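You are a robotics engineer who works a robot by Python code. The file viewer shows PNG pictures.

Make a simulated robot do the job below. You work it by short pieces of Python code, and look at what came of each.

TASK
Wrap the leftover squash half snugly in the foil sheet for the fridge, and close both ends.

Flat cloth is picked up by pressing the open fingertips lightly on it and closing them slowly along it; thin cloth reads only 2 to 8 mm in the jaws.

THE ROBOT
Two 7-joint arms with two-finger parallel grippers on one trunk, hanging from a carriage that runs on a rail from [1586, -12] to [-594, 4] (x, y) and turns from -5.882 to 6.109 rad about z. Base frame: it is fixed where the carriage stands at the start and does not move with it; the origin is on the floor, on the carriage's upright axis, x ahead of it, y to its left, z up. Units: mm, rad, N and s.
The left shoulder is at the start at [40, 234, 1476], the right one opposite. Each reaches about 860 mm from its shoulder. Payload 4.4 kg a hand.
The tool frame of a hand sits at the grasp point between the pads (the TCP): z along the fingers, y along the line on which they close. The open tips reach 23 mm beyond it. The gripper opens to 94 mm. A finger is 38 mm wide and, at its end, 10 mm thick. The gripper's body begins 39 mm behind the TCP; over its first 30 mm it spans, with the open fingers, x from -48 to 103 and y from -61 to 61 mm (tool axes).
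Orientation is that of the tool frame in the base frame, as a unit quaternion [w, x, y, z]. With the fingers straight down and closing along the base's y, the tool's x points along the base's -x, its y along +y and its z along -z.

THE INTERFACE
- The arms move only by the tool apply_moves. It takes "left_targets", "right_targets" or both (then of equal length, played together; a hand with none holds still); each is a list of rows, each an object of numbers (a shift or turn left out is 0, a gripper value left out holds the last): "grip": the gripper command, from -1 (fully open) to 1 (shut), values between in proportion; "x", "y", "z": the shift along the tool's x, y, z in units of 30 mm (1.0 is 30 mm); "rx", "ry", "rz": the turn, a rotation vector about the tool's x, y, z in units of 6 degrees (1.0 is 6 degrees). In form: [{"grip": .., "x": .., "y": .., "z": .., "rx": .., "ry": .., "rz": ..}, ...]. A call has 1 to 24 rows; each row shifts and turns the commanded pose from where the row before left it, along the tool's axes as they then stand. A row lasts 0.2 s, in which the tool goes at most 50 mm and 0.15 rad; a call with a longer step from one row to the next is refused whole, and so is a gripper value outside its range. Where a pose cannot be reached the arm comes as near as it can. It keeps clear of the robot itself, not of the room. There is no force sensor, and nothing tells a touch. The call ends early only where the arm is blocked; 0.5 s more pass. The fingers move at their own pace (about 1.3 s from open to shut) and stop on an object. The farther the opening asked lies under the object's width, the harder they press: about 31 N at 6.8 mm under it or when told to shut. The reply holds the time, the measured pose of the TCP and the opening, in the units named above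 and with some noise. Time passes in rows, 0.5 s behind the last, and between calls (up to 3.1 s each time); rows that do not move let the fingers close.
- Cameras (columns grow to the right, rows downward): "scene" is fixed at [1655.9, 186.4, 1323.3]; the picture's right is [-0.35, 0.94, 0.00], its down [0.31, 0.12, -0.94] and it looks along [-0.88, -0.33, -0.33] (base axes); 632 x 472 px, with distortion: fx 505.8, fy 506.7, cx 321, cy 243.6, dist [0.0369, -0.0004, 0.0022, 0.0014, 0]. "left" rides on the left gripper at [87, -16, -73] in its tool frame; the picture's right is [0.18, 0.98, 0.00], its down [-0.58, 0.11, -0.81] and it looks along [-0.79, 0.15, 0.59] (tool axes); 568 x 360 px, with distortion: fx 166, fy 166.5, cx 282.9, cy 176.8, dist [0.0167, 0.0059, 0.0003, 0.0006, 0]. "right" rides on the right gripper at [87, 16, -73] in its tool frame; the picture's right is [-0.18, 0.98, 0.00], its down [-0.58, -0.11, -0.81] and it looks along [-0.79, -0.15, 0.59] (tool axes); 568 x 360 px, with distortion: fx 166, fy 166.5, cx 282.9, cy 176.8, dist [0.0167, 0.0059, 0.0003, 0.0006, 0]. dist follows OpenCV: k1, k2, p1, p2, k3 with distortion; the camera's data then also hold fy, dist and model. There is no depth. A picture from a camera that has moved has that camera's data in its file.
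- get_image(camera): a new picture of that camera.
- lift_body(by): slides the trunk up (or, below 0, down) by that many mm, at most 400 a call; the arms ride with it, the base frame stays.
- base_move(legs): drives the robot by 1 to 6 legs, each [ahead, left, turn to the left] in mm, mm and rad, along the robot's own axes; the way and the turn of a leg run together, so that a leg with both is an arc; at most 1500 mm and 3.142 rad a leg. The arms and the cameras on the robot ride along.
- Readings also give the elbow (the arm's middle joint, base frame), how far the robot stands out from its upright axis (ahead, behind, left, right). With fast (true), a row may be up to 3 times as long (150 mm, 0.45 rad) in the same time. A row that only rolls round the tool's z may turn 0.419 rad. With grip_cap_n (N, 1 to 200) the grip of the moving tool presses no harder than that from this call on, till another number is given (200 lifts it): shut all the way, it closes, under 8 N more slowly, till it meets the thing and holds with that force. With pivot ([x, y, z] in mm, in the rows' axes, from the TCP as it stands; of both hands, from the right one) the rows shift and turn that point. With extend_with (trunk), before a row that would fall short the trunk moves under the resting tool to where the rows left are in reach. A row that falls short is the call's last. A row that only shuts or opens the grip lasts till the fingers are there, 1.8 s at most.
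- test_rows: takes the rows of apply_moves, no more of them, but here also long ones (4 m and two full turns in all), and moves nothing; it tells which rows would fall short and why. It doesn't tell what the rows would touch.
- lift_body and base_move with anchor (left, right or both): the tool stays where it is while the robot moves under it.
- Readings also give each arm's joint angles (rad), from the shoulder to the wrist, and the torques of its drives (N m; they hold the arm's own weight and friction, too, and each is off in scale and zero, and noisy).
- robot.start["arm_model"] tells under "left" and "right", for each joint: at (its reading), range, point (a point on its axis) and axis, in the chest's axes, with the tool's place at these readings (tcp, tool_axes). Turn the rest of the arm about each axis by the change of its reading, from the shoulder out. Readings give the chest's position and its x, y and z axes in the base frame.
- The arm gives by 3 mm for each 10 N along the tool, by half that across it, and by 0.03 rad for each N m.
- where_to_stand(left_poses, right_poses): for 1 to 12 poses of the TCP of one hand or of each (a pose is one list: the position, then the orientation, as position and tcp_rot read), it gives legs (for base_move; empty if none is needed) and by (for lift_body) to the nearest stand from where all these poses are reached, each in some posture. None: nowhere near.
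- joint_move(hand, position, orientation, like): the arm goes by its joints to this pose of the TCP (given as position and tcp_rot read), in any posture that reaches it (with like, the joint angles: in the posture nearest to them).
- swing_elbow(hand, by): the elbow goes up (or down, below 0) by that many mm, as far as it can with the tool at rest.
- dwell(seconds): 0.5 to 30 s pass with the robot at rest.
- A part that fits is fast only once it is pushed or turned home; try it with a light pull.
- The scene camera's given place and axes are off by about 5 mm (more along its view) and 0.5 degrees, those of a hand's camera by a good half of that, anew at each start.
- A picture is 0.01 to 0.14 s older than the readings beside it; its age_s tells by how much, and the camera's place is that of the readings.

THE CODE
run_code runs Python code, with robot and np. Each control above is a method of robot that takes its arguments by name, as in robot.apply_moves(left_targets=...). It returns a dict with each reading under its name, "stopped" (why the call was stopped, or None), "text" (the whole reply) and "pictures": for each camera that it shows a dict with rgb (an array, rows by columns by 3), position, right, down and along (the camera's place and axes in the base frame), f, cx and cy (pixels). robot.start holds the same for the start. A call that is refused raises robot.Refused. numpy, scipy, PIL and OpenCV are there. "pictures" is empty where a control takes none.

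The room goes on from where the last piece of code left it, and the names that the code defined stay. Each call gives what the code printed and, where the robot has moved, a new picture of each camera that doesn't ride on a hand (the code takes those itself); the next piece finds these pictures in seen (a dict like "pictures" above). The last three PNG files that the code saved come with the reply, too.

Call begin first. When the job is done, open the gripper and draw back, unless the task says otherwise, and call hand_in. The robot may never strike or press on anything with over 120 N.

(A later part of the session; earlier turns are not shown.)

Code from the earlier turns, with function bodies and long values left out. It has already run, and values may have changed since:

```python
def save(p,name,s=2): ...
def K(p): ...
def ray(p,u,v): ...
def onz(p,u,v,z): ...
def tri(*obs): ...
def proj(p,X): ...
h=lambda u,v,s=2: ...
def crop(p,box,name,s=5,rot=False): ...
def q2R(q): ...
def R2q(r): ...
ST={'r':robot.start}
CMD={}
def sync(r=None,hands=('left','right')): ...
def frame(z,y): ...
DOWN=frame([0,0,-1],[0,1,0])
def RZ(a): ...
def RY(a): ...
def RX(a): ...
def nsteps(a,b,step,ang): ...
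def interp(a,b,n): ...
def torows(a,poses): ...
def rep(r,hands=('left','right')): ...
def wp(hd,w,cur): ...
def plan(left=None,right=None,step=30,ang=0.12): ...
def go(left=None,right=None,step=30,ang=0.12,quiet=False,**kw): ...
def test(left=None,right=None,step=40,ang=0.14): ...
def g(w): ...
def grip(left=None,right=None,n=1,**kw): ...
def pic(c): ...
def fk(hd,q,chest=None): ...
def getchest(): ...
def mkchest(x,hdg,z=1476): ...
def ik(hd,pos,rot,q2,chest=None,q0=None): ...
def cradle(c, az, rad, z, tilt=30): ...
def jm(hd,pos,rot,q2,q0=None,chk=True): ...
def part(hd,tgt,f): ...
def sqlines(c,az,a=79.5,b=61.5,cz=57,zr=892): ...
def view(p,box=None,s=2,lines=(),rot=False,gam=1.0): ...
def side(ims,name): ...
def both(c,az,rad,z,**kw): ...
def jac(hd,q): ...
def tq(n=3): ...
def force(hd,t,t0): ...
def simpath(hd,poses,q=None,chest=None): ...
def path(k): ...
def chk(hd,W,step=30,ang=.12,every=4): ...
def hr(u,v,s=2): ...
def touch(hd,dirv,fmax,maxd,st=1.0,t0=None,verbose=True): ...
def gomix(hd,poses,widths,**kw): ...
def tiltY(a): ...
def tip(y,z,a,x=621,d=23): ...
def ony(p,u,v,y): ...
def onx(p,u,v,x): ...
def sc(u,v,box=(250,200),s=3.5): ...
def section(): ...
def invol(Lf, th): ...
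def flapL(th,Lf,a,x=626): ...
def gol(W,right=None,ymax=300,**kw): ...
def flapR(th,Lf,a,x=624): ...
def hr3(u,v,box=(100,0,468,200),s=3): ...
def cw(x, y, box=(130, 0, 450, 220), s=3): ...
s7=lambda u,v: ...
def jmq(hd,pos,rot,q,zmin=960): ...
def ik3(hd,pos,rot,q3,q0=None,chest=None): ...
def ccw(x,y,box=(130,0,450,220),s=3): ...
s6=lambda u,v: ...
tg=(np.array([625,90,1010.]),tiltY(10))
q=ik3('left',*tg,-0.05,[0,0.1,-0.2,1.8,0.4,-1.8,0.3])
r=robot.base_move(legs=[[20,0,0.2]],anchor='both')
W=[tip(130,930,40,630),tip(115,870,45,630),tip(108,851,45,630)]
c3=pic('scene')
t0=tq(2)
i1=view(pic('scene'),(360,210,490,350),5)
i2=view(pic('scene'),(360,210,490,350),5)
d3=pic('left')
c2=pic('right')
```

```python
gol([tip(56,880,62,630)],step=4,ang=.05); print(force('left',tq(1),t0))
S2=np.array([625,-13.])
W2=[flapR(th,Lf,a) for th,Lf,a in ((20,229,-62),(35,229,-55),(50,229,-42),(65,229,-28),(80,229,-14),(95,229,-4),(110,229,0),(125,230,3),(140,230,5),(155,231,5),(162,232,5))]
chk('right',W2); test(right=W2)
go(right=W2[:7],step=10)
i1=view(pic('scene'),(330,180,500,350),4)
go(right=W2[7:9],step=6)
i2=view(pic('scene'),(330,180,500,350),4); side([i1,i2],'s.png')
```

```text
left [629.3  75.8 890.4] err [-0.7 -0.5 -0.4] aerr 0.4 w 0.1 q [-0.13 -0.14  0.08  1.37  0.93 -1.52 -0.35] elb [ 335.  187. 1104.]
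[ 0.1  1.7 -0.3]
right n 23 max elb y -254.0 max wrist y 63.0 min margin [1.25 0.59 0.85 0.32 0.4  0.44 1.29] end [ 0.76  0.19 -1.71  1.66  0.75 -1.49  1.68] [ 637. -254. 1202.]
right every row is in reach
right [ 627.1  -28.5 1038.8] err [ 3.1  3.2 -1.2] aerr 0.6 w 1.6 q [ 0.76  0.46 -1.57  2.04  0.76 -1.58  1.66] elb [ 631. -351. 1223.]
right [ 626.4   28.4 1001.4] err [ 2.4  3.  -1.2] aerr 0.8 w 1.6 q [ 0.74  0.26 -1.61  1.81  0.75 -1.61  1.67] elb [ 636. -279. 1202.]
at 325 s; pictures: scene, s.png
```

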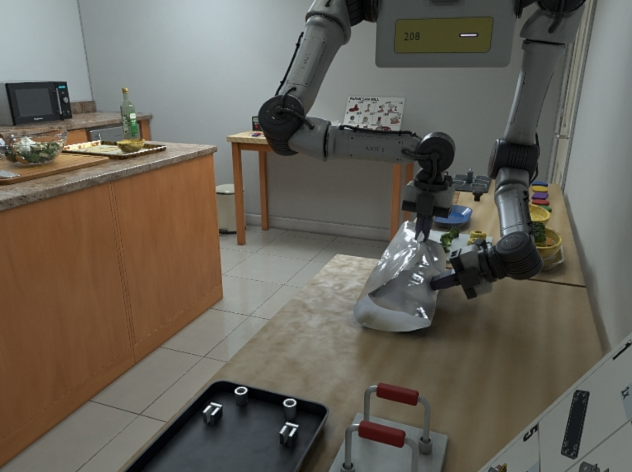

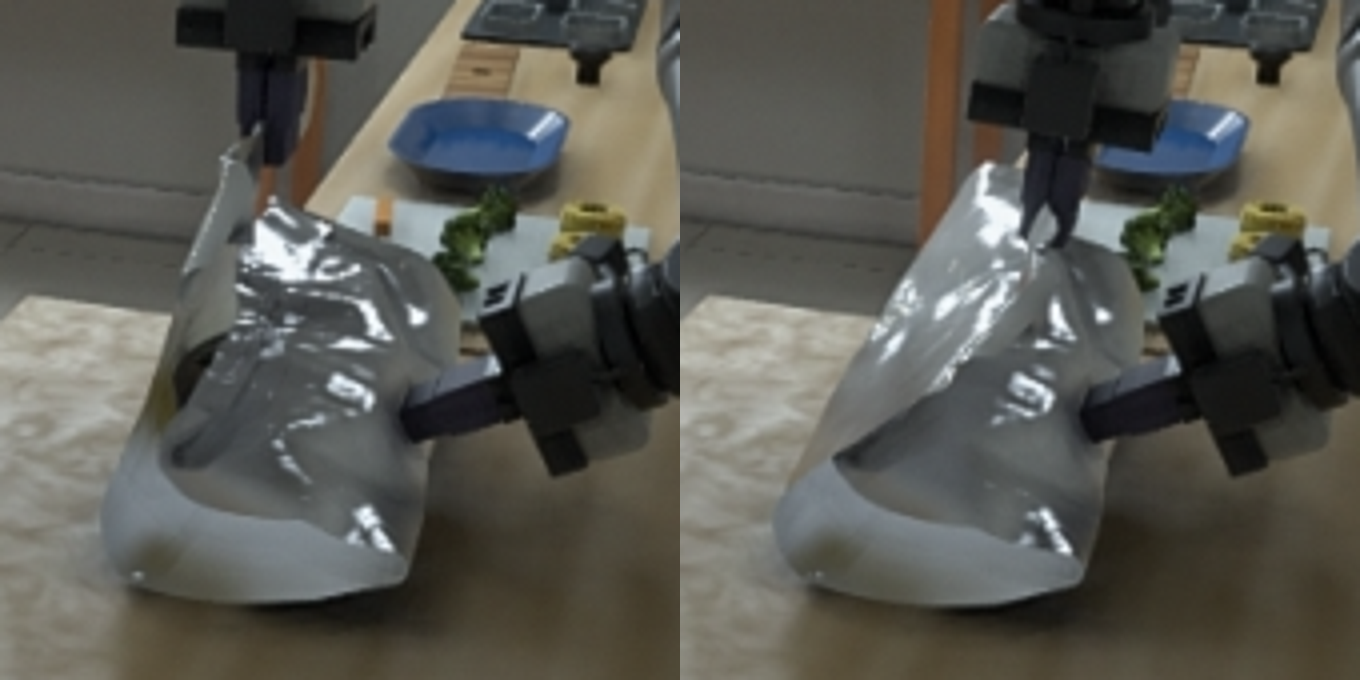

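```python
CMD['right']=(CMD['right'][0]+np.array([2.5,2.5,-1]),CMD['right'][1])
t0=tq(2)
go(right=W2[9:],step=6); t=tq(2); print(force('right',t,t0),force('left',t,t0))
c3=pic('scene'); view(c3,(330,180,500,350),5).save('s.png')
d3=pic('left'); c2=pic('right'); side([view(d3,(160,0,420,200),3,gam=.8).rotate(-90,expand=True),view(c2,(160,0,420,200),3,gam=.8,rot=True)],'a.png')
```

```text
right [623.5  50.4 964.5] err [-0.5  1.1  0. ] aerr 0.8 w 1.6 q [ 0.71  0.19 -1.65  1.66  0.72 -1.53  1.65] elb [ 631. -258. 1189.]
[ 0.5 -1.3 -0.9] [-0.1  0.4  0.1]
at 330 s; pictures: scene, s.png, a.png
```

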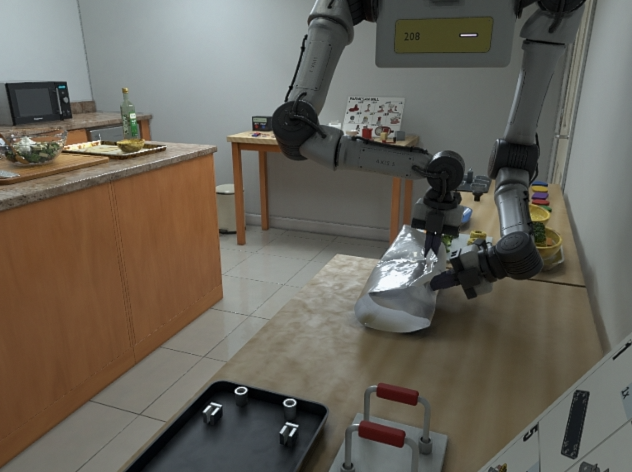

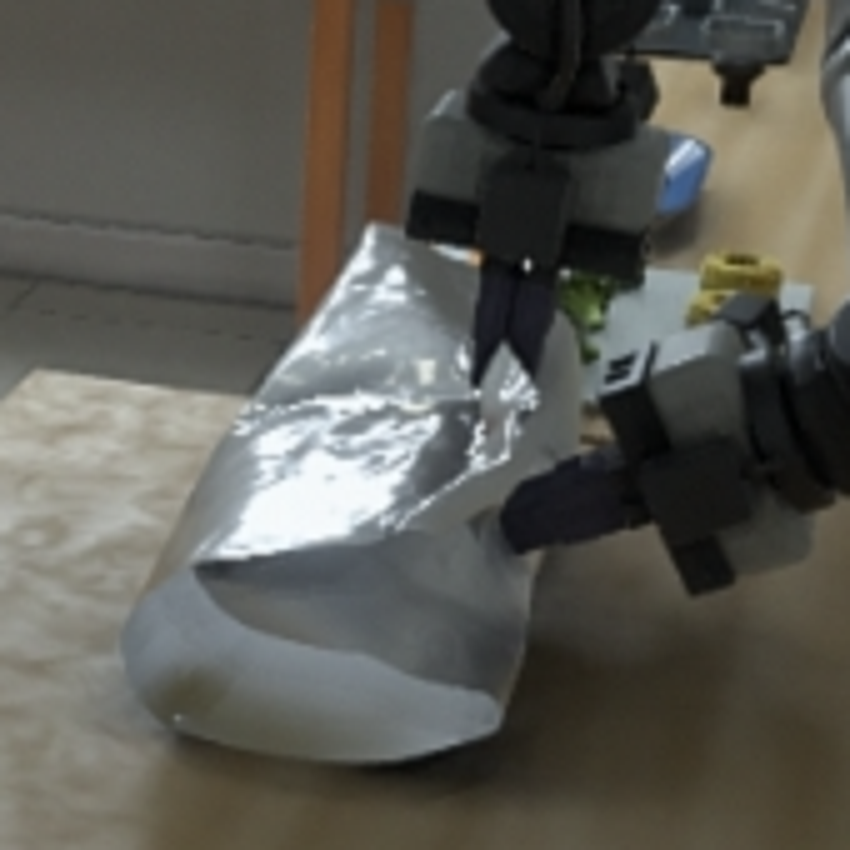

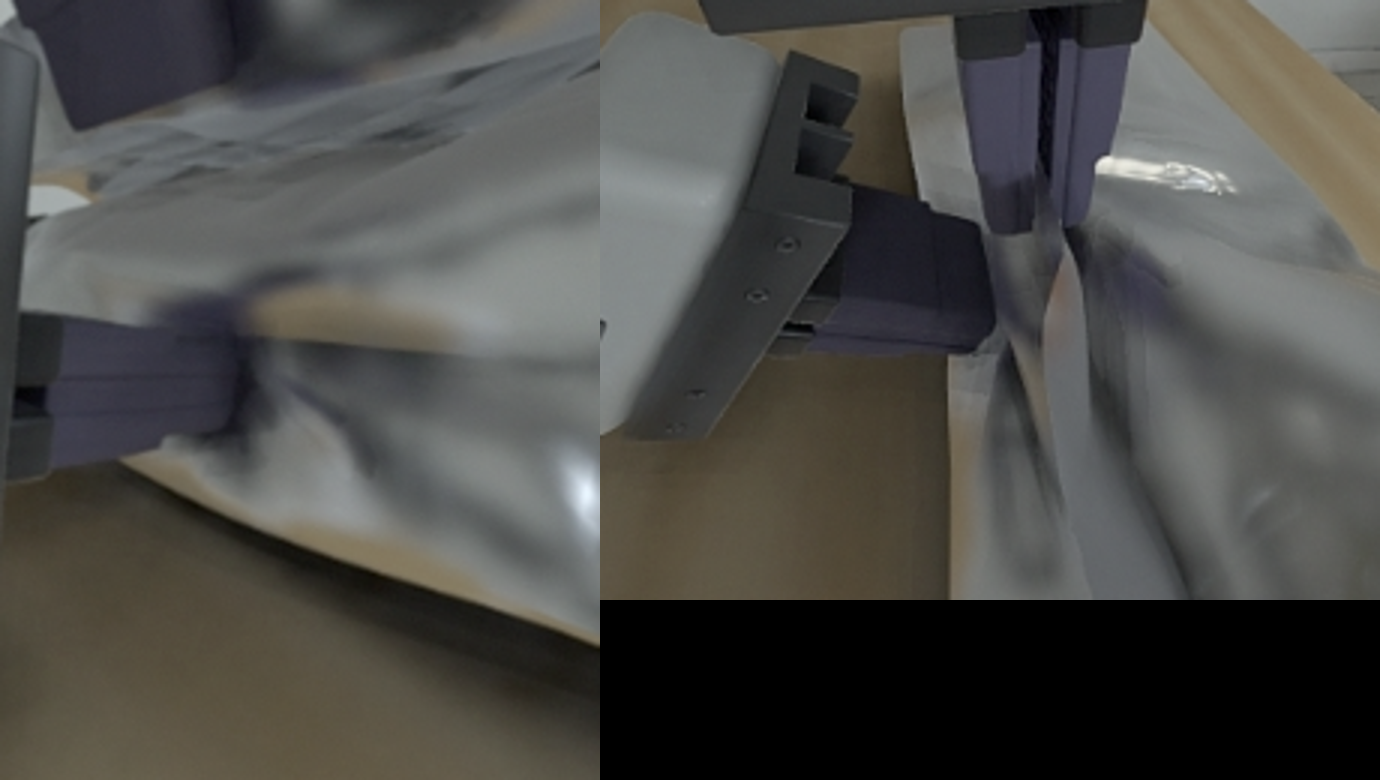

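```python
W=[tip(52,926,3,624)]; test(right=W)
go(right=W,step=4); t=tq(2); print(force('right',t,t0),force('left',t,t0))
gol([tip(130,900,62,630),tip(150,910,62,630)],step=8)
i1=view(pic('scene'),(330,180,500,350),4)
W=[tip(53,920,20,624),tip(54,912,40,624),tip(55,906,50,624)]; chk('right',W); test(right=W)
i1.save('s.png')
```

```text
right every row is in reach
right [622.5  54.5 950. ] err [-1.5  1.3  1. ] aerr 0.6 w 1.6 q [ 0.69  0.19 -1.65  1.62  0.69 -1.48  1.63] elb [ 620. -253. 1185.]
[ 1.1 -1.9 -0.3] [-0.2  1.  -0. ]
left [629.8 172.  920.4] err [-0.2  1.7 -0.4] aerr 0.5 w 0.1 q [-0.13 -0.02  0.18  1.48  1.04 -1.69 -0.31] elb [ 327.  232. 1096.]
right n 8 max elb y -78.0 max wrist y 197.0 min margin [1.83 0.1  0.72 0.78 2.07 0.06 1.37] end [ 0.67 -0.3  -1.84  0.81  0.79 -1.95  1.5 ] [ 581.  -78. 1197.]
right right hand would fall short: row 3 (row 3: the arm would meet the other arm; short by 6.0 mm and 0.105 rad; the last pose is in reach with the trunk moved by -50.0 mm; with extend_with the robot looks for a place from which the rows are in reach)
at 336 s; pictures: scene, s.png
```

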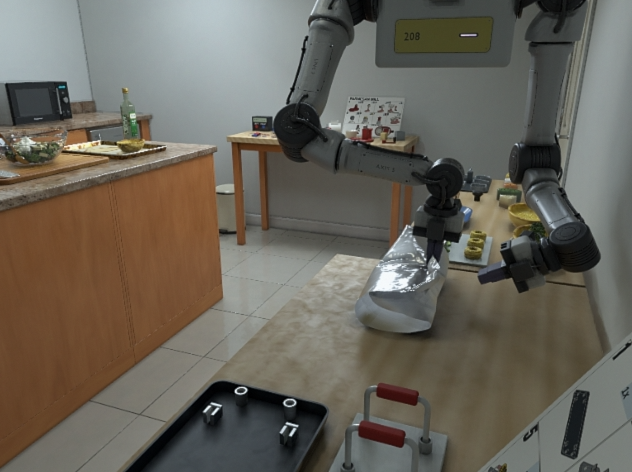

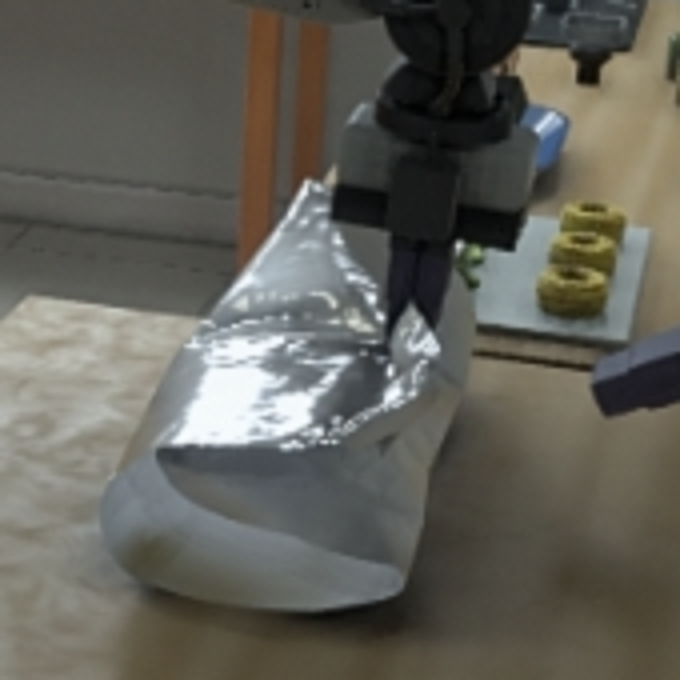

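```python
W=[([540,190,960],tiltY(30)),([470,150,990],RY(-10)*DOWN),([420,60,980],RY(-15)*DOWN)]
chk('left',W); test(left=W)
```

```text
left n 14 max elb y 236.0 max wrist y 308.0 min margin [0.22 0.24 2.1  0.22 1.9  0.33 2.74] end [-0.93 -0.16 -0.47  2.18 -0.54 -1.1   0.23] [  75.  138. 1232.]
left every row is in reach
at 336 s; pictures: scene
```

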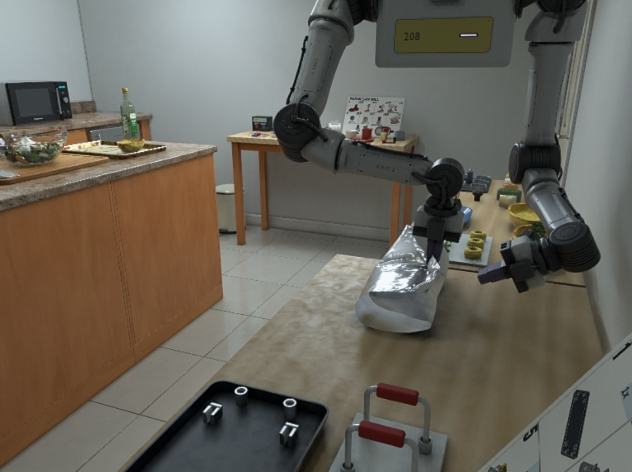

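```python
gol(W,step=20)
W=[tip(53,920,20,624),tip(54,912,35,624),tip(55,907,45,624)]; test(right=W)
go(right=W,step=4,ang=.06)
gol([([415,-10,950],RY(-15)*DOWN)],step=15)
grip(left=90)
d3=pic('left'); view(d3,(130,0,450,200),3.5,gam=.8,rot=True).save('l.png')
c3=pic('scene'); view(c3,(330,180,500,350),5).save('s.png')
```

```text
left [419.4  58.6 980.5] err [-0.6 -1.4  0.5] aerr 0.6 w 0.1 q [-0.91 -0.13 -0.5   2.17 -0.56 -1.13  0.28] elb [  76.  152. 1231.]
right every row is in reach
right [623.6  70.  922.9] err [-0.4 -1.3 -0.4] aerr 0.8 w 1.6 q [ 0.68 -0.24 -1.81  0.93  0.8  -1.93  1.54] elb [ 594.  -99. 1196.]
left [413.9 -11.4 950.6] err [-1.1 -1.4  0.6] aerr 0.6 w 0.1 q [-0.8  -0.13 -0.68  1.96 -0.7  -1.14  0.54] elb [ 103.  151. 1202.]
left [413.9 -11.4 950.6] err [-1.1 -1.4  0.6] aerr 0.6 w 90.2 q [-0.8  -0.13 -0.67  1.96 -0.7  -1.13  0.54] elb [ 103.  151. 1202.]
at 347 s; pictures: scene, l.png, s.png
```

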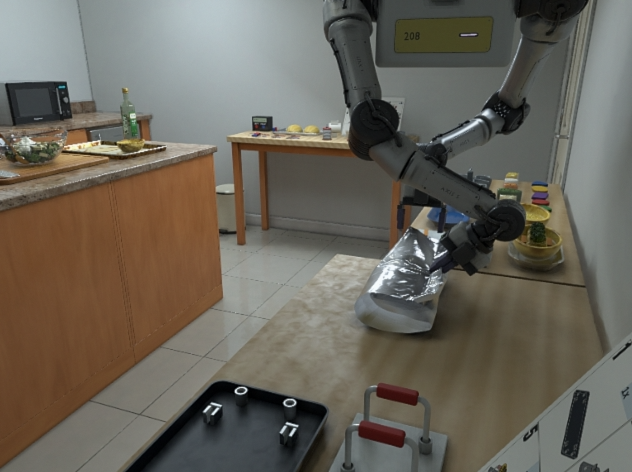

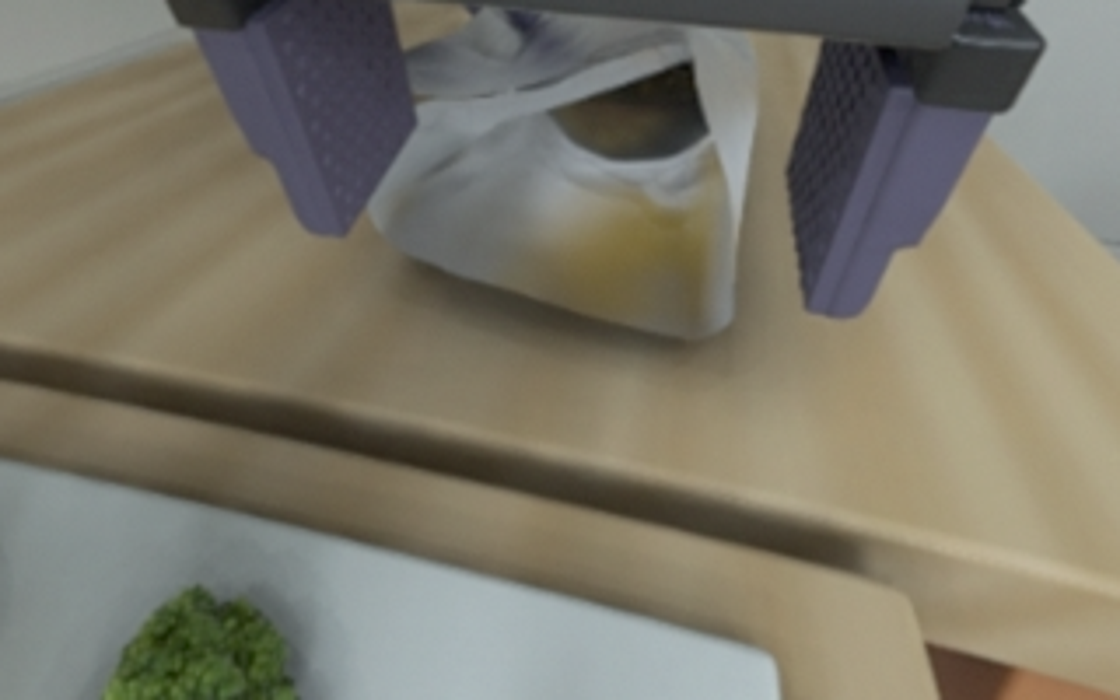

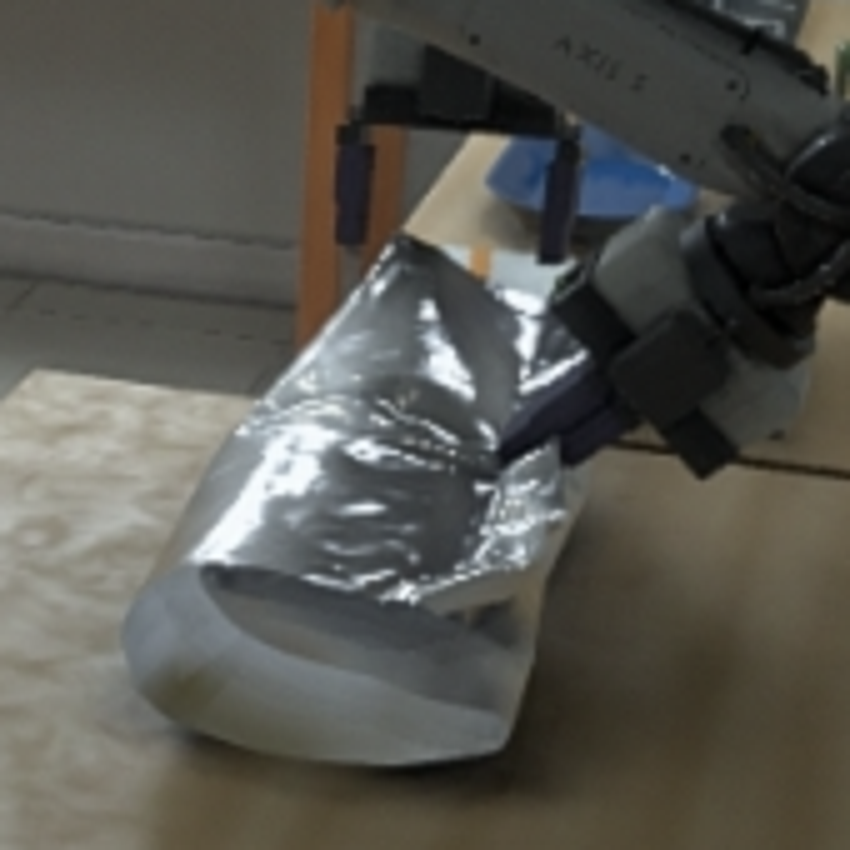

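```python
gol([([430,-10,1000],RY(-8)*DOWN)],step=15)
d4=pic('left'); view(d4,(170,0,410,170),4.5,gam=.8,rot=True).save('l.png')
gol([([440,-60,985],RY(-12)*DOWN)],step=15)
d5=pic('left'); view(d5,(150,0,390,170),4.5,gam=.8,rot=True).save('l2.png')
c2=pic('right'); view(c2,(100,0,468,200),3,gam=.8,rot=True).save('r.png')
```

```text
left [ 429.3  -11.1 1000.9] err [-0.7 -1.1  0.9] aerr 0.5 w 90.2 q [-0.72 -0.11 -0.76  2.11 -0.6  -1.48  0.49] elb [ 126.  156. 1179.]
left [439.3 -61.8 985.3] err [-0.7 -1.8  0.3] aerr 0.6 w 90.2 q [-0.59 -0.11 -0.9   1.94 -0.64 -1.46  0.69] elb [ 163.  153. 1158.]
at 350 s; pictures: scene, l.png, l2.png, r.png
```

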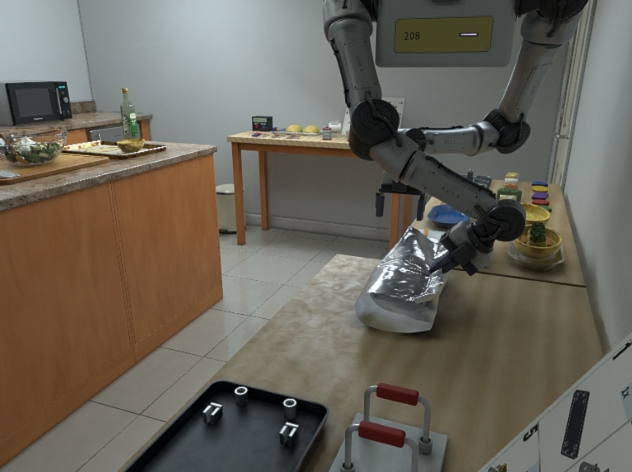

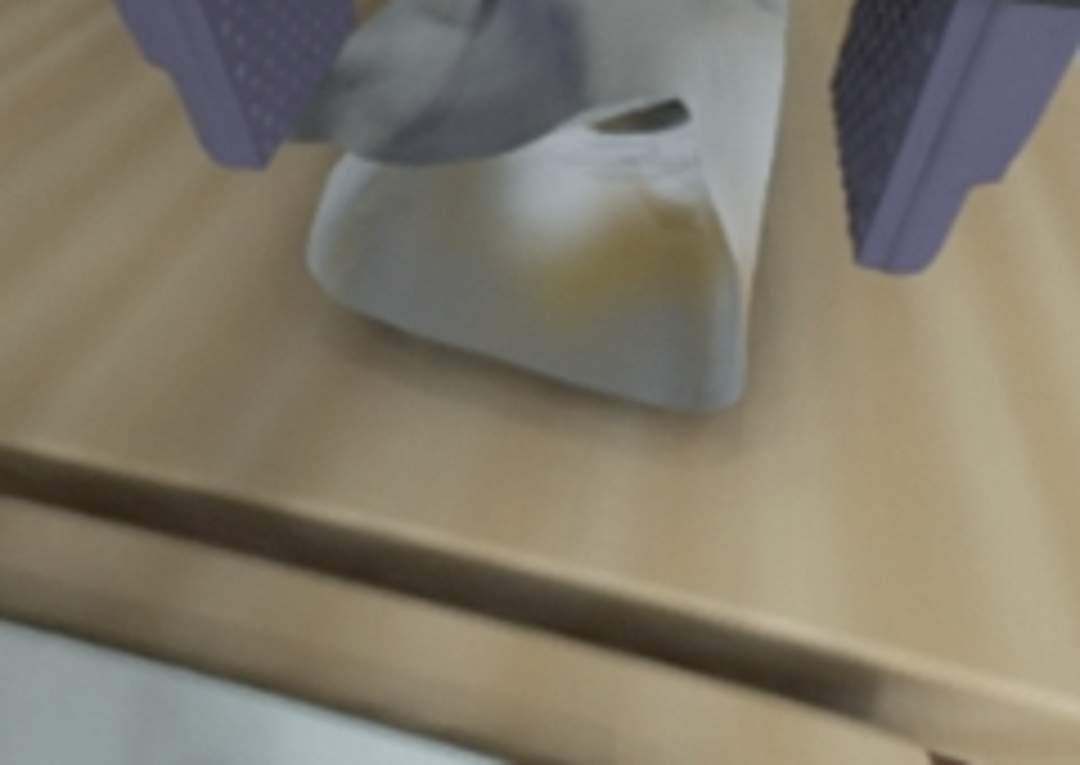

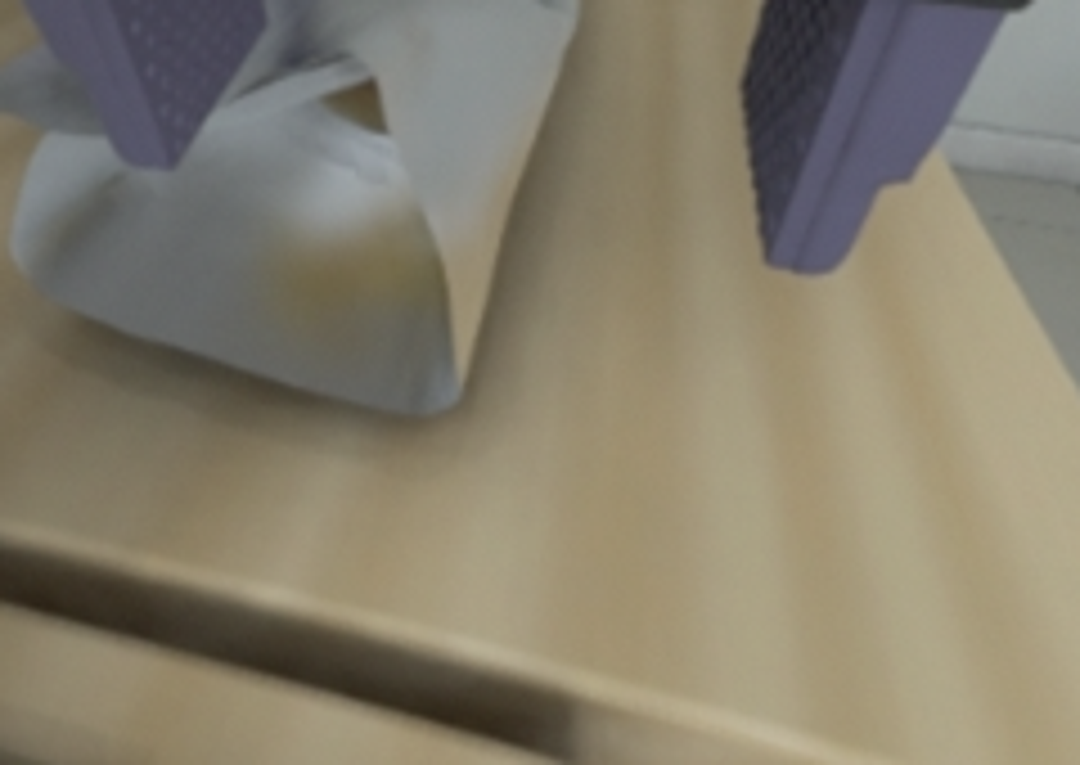

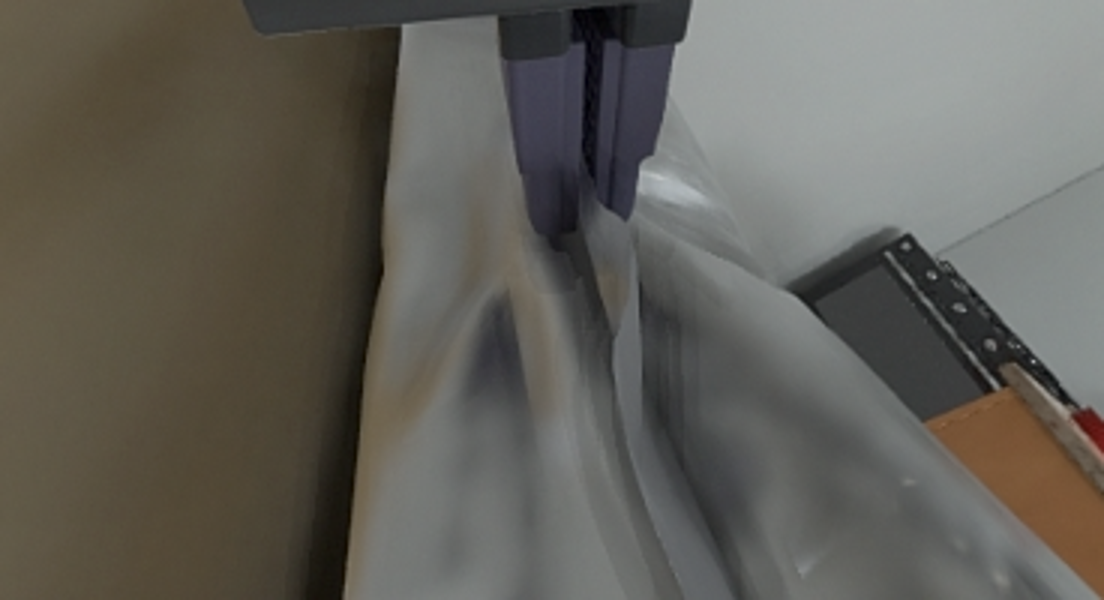

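```python
A=lambda u,v:hr3(u,v,(130,0,450,200),3.5); B=lambda u,v:hr3(u,v,(170,0,410,170),4.5); C=lambda u,v:hr3(u,v,(150,0,390,170),4.5)
print('bottom -y',tri((d3,*A(722,332)),(d4,*B(735,405)),(d5,*C(452,408))))
print('bottom +y',tri((d3,*A(372,215)),(d4,*B(308,262)),(d5,*C(12,255))))
print('apex',tri((d3,*A(688,30)),(d4,*B(682,98)),(d5,*C(358,55)),(c3,*sc(403,238,(330,180),5))))
print('flap2 corner',tri((d4,*B(295,140)),(d5,*C(0,105))))
print('side',tri((d3,*A(730,200)),(d4,*B(737,270)),(d5,*C(445,270))))
s5=lambda u,v:sc(u,v,(330,180),5)
for n,(u,v) in dict(l=(125,640),b1=(200,740),b2=(400,765),r=(505,748),r2=(505,715),top=(200,565),top2=(410,603),inner=(370,665)).items(): print(n,onx(c3,*s5(u,v),793),onx(c3,*s5(u,v),770))
print('squash bottom',[onz(d3,*A(640,160),z).round() for z in (838,850)])
```

```text
bottom -y (array([466.9, -53.7, 852.2]), [0.7, 1.1, 0.4])
bottom +y (array([471.3,  73.8, 873.1]), [1.2, 1.0, 0.8])
apex (array([474.7, -28.6, 950.6]), [2.6, 1.9, 0.6, 3.9])
flap2 corner (array([479.9,  76. , 915.4]), [1.1, 1.1])
side (array([470.9, -49.7, 898.9]), [0.5, 2.0, 2.5])
l [793.  -67.3 873.9] [770.  -74.1 861.9]
b1 [793.  -35.7 836. ] [770.  -41.6 823. ]
b2 [793.   42.9 840.7] [770.   39.1 827.9]
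r [793.   81.6 855.7] [770.   78.8 843.2]
r2 [793.   80.6 869.3] [770.   77.8 857.2]
top [793.  -38.1 910.9] [770.  -44.1 899.9]
top2 [793.   42.9 908.8] [770.   39.1 897.8]
inner [793.   29.3 880.6] [770.   25.1 868.8]
squash bottom [array([600., -14., 838.]), array([578., -16., 850.])]
at 350 s; pictures: none, as the robot has not moved
```

```python
grip(left=94)
W=[([500,-40,990],DOWN),([502,-40,930],DOWN),([508,-40,868],DOWN),([508,5,868],DOWN),([508,35,868],DOWN)]
chk('left',W); test(left=W)
gol(W[:1],step=15)
t0=tq(2)
gol([([502,-40,940],DOWN)],step=8,quiet=True); t=tq(1); print(force('left',t,t0),force('right',t,t0))
gol([([504,-40,905],DOWN)],step=6); t=tq(1); print(force('left',t,t0),force('right',t,t0))
def look(l=True,r=True,box=(330,180,500,350),s=5,lb=(120,0,460,190),rb=(120,0,460,190)):
    global cs,cl,cr
    cs=pic('scene'); view(cs,box,s).save('s.png')
    if l: cl=pic('left'); view(cl,lb,3.2,gam=.8,rot=True).save('l.png')
    if r: cr=pic('right'); view(cr,rb,3.2,gam=.8,rot=True).save('r.png')
look()
```

```text
left [439.5 -61.6 985.1] err [-0.5 -1.6  0.1] aerr 0.5 w 94.1 q [-0.59 -0.11 -0.9   1.94 -0.65 -1.45  0.69] elb [ 163.  156. 1159.]
left n 12 max elb y 188.0 max wrist y 35.0 min margin [0.6  0.19 1.72 0.56 2.3  0.31 2.39] end [-0.39 -0.06 -0.56  1.69 -0.25 -1.39  0.48] [ 233.  188. 1120.]
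left every row is in reach
left [497.7 -39.9 991.2] err [-2.3  0.1  1.2] aerr 0.5 w 94.1 q [-0.39 -0.15 -0.78  1.94 -0.38 -1.74  0.58] elb [ 233.  146. 1125.]
[ 0.1 -0.2 -0.3] [ 0.1 -0.4  0.1]
left [504.1 -41.4 904.9] err [ 0.1 -1.4 -0.1] aerr 0.7 w 94.1 q [-0.35 -0.14 -0.73  1.67 -0.33 -1.5   0.63] elb [ 248.  155. 1120.]
[-0.2 -0.1  0.1] [-0.2 -0.6 -0.4]
at 358 s; pictures: scene, s.png, l.png, r.png
```

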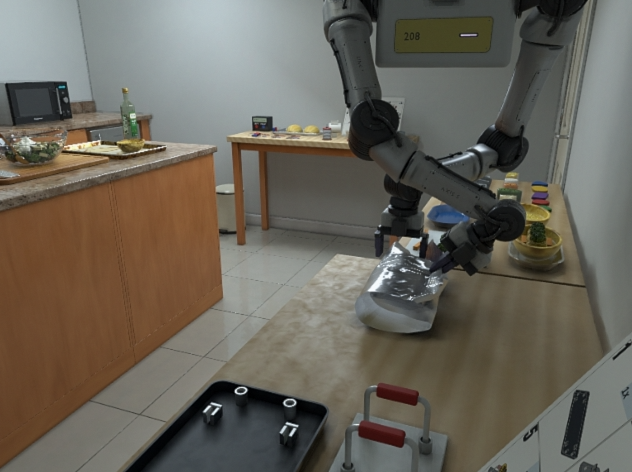

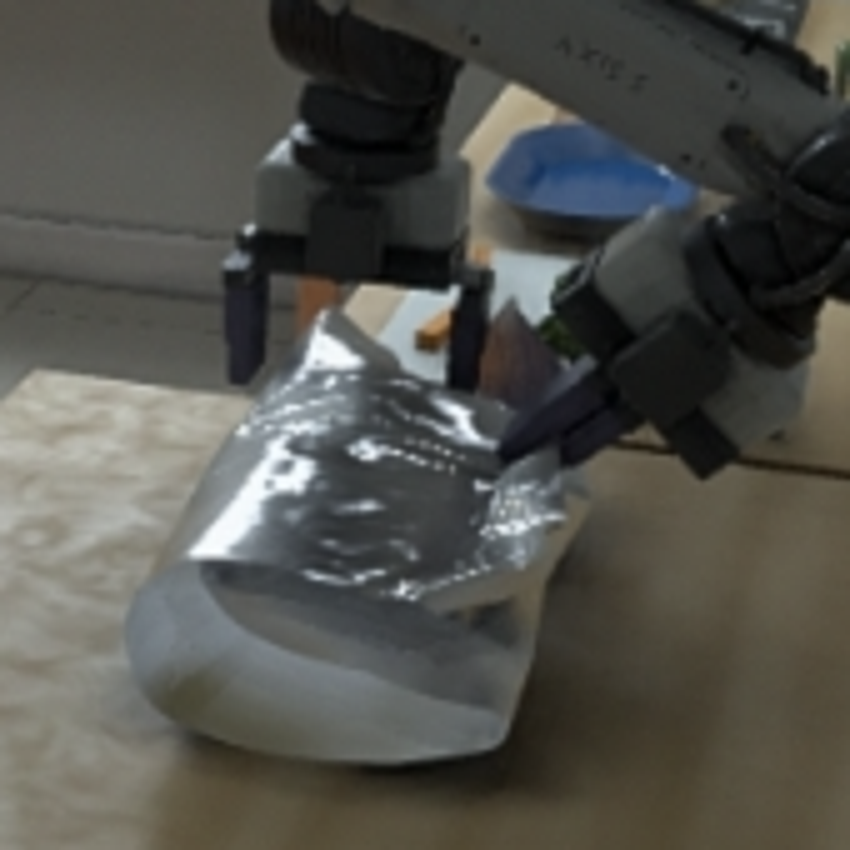

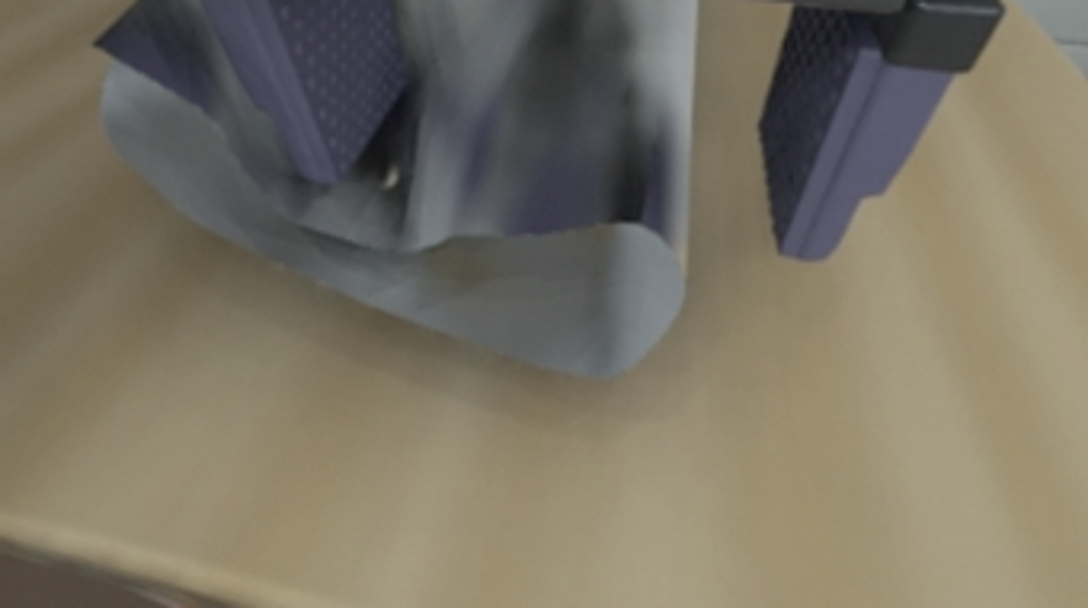

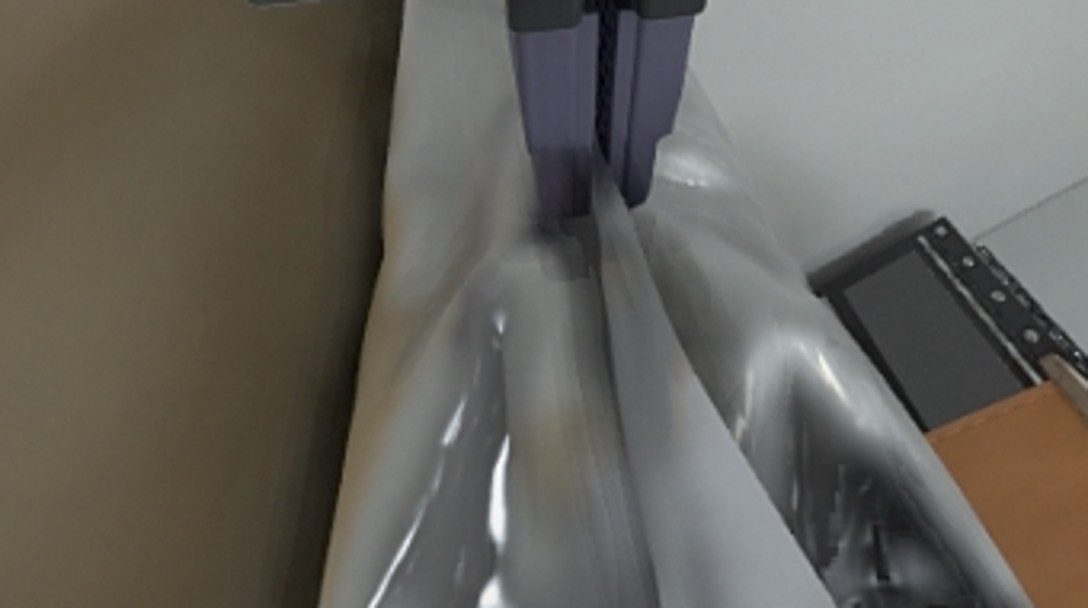

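```python
gol([([507,-42,885],DOWN)],step=5,quiet=True); t=tq(1); print(force('left',t,t0),force('right',t,t0))
gol([([511,-42,868],DOWN)],step=4); t=tq(1); print(force('left',t,t0),force('right',t,t0))
look()
```

```text
[-1.   0.3  0.2] [-0.   0.  -0.3]
left [510.7 -42.2 868.8] err [-0.3 -0.2  0.8] aerr 0.6 w 94.1 q [-0.31 -0.15 -0.7   1.53 -0.31 -1.4   0.64] elb [ 262.  151. 1120.]
[-1.   0.4  1.9] [ 0.4  0.1 -0.7]
at 362 s; pictures: scene, s.png, l.png, r.png
```

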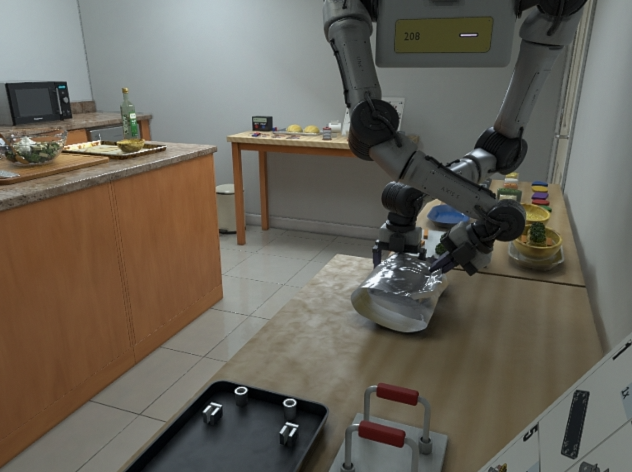

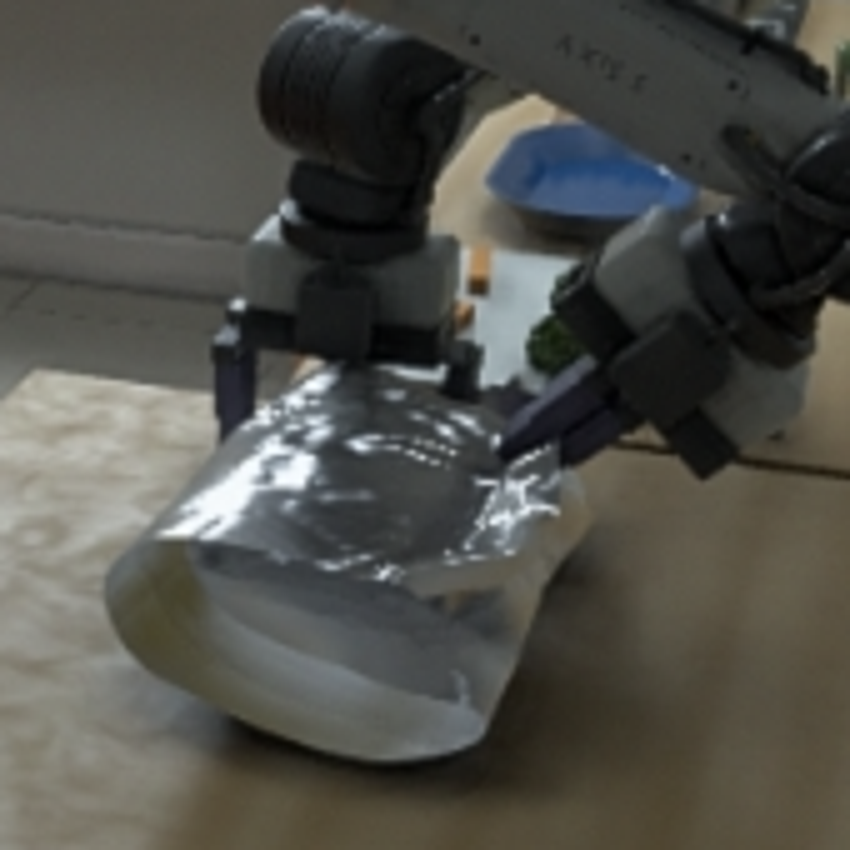

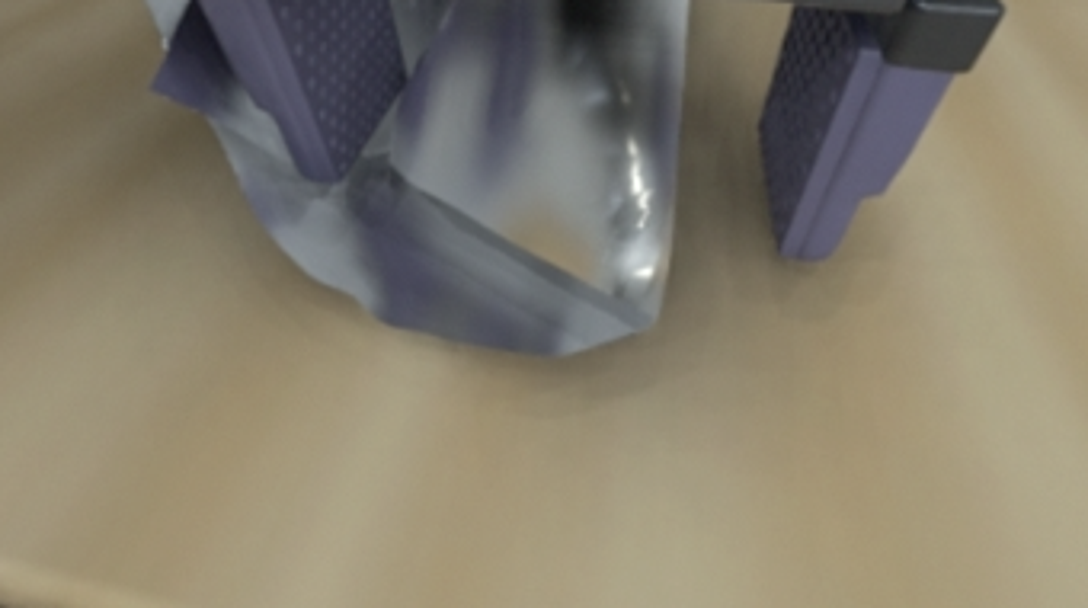

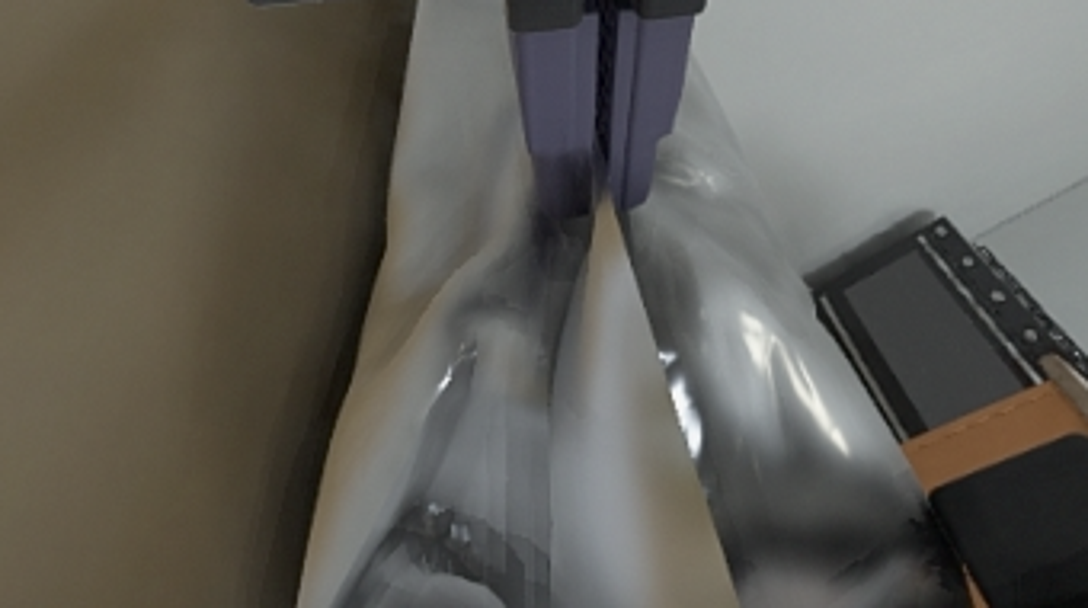

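```python
gol([([511,-42,866.5],DOWN)],step=4,quiet=True)
ws=np.linspace(94,0,19)[1:]
gomix('left',[(np.array([511,-42+(94-w)/94*32,866.5]),DOWN) for w in ws],ws)
grip(left=0); t=tq(1); print(force('left',t,t0),force('right',t,t0))
look()
```

```text
left [509.5 -10.  868.4] err [-1.5  0.   1.9] aerr 0.2 w 1.8 q [-0.32 -0.08 -0.68  1.6  -0.26 -1.4   0.62] elb [ 256.  180. 1114.]
left [509.5  -9.9 868.3] err [-1.5  0.1  1.8] aerr 0.2 w 1.8 q [-0.32 -0.08 -0.68  1.6  -0.26 -1.4   0.62] elb [ 256.  180. 1114.]
[-0.8 -1.3  2.6] [-0.3 -0.3 -0.1]
at 367 s; pictures: scene, s.png, l.png, r.png
```

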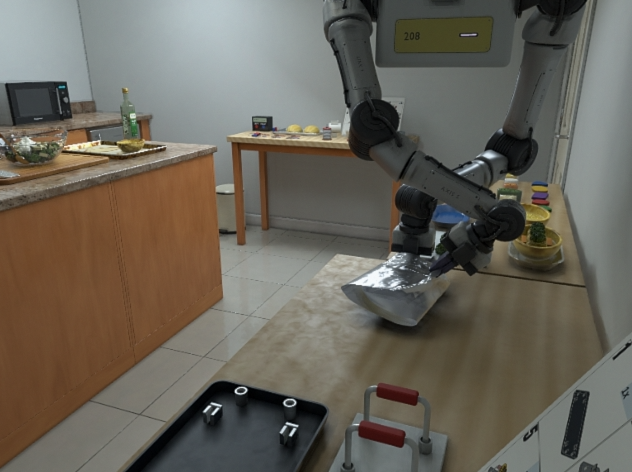

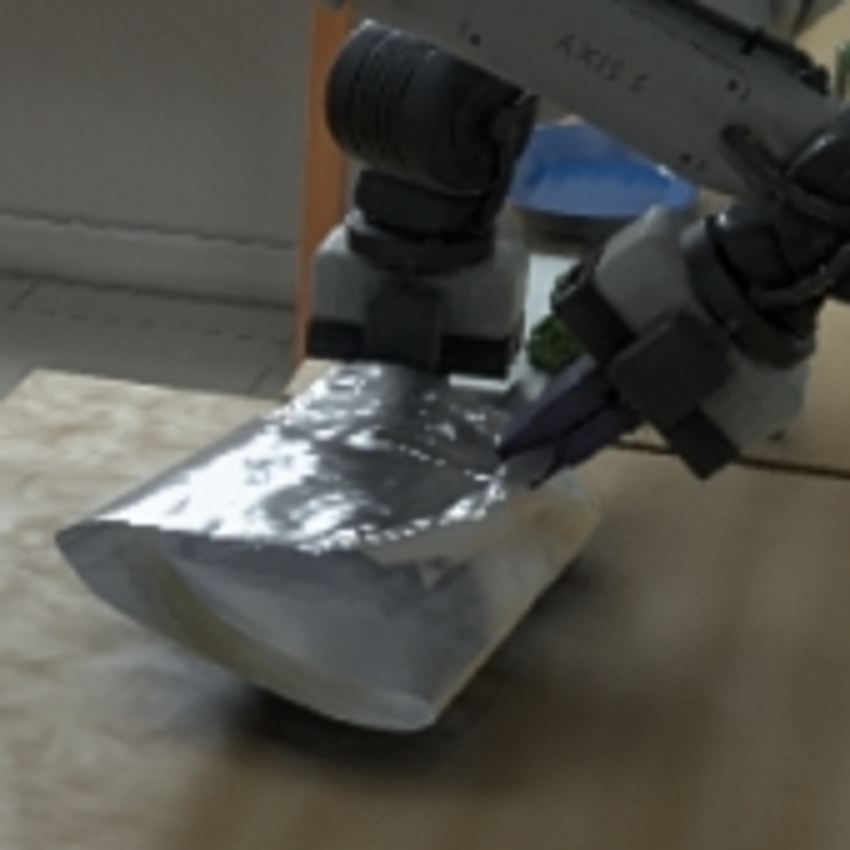

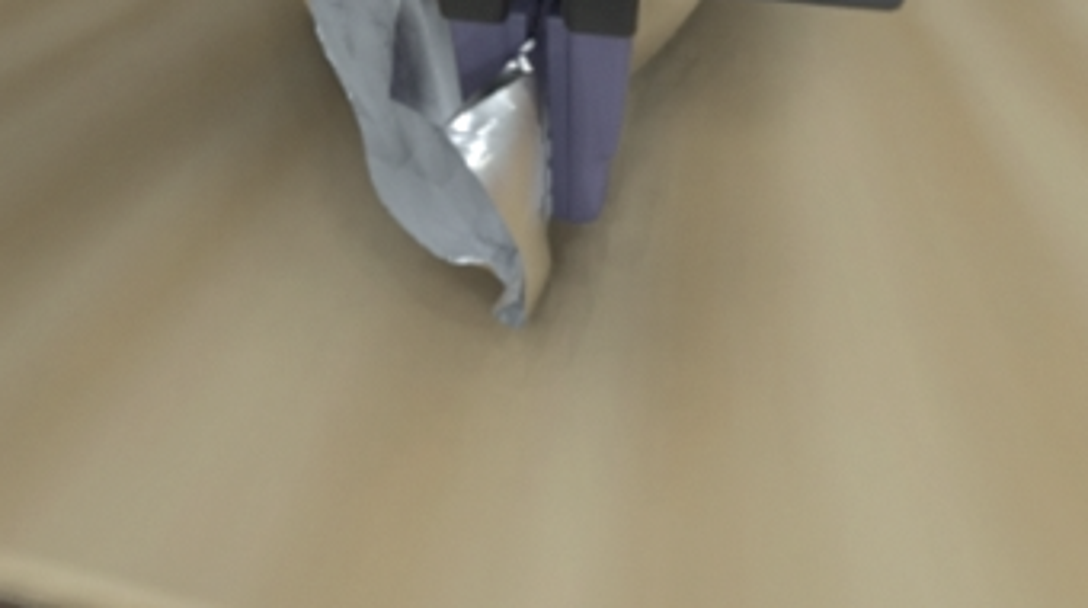

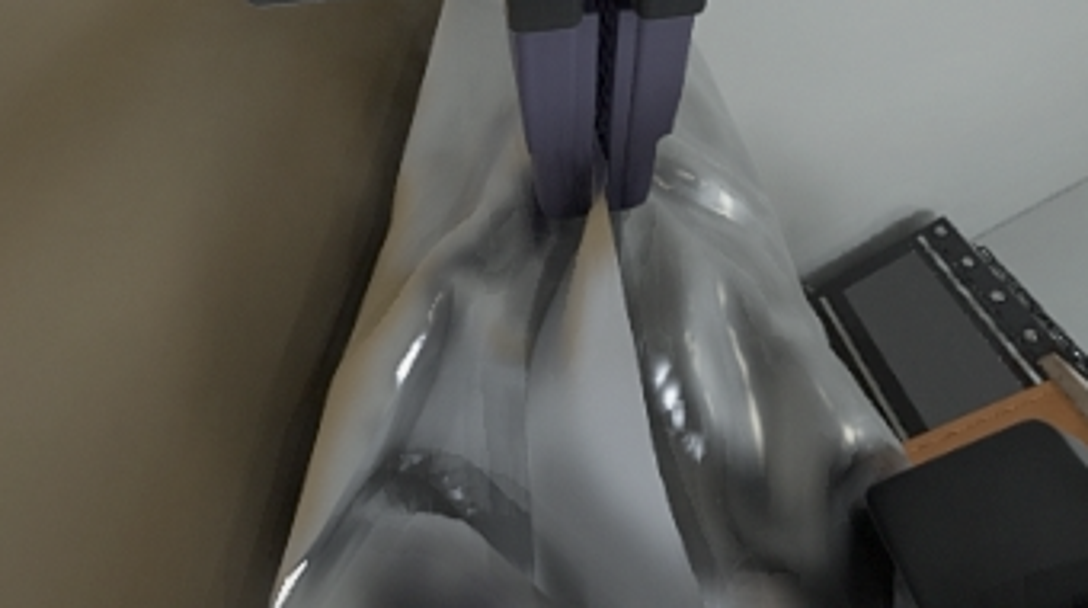

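```python
gol([([511,-25,876],DOWN)],step=3)
i1=view(pic('scene'),(330,200,480,350),4.5)
grip(left=24,n=3)
gol([([506,-25,900],DOWN),([490,-20,960],DOWN),([470,-10,965],RY(-8)*DOWN)],step=8)
grip(left=94)
look()
side([i1,view(cs,(330,200,480,350),4.5)],'s.png')
```

```text
left [510.6 -25.2 877.6] err [-0.4 -0.2  1.6] aerr 0.4 w 1.8 q [-0.32 -0.11 -0.7   1.6  -0.29 -1.43  0.63] elb [ 260.  169. 1117.]
left [510.4 -25.5 877.6] err [-0.6 -0.5  1.6] aerr 0.4 w 23.6 q [-0.32 -0.11 -0.7   1.6  -0.29 -1.43  0.63] elb [ 260.  169. 1117.]
left [469.3 -12.  966. ] err [-0.7 -2.   1. ] aerr 0.4 w 23.6 q [-0.49 -0.02 -0.81  1.98 -0.44 -1.53  0.65] elb [ 192.  191. 1135.]
left [469.2 -11.9 965.8] err [-0.8 -1.9  0.8] aerr 0.5 w 93.9 q [-0.49 -0.02 -0.81  1.98 -0.44 -1.53  0.65] elb [ 192.  191. 1135.]
at 376 s; pictures: scene, l.png, r.png, s.png
```

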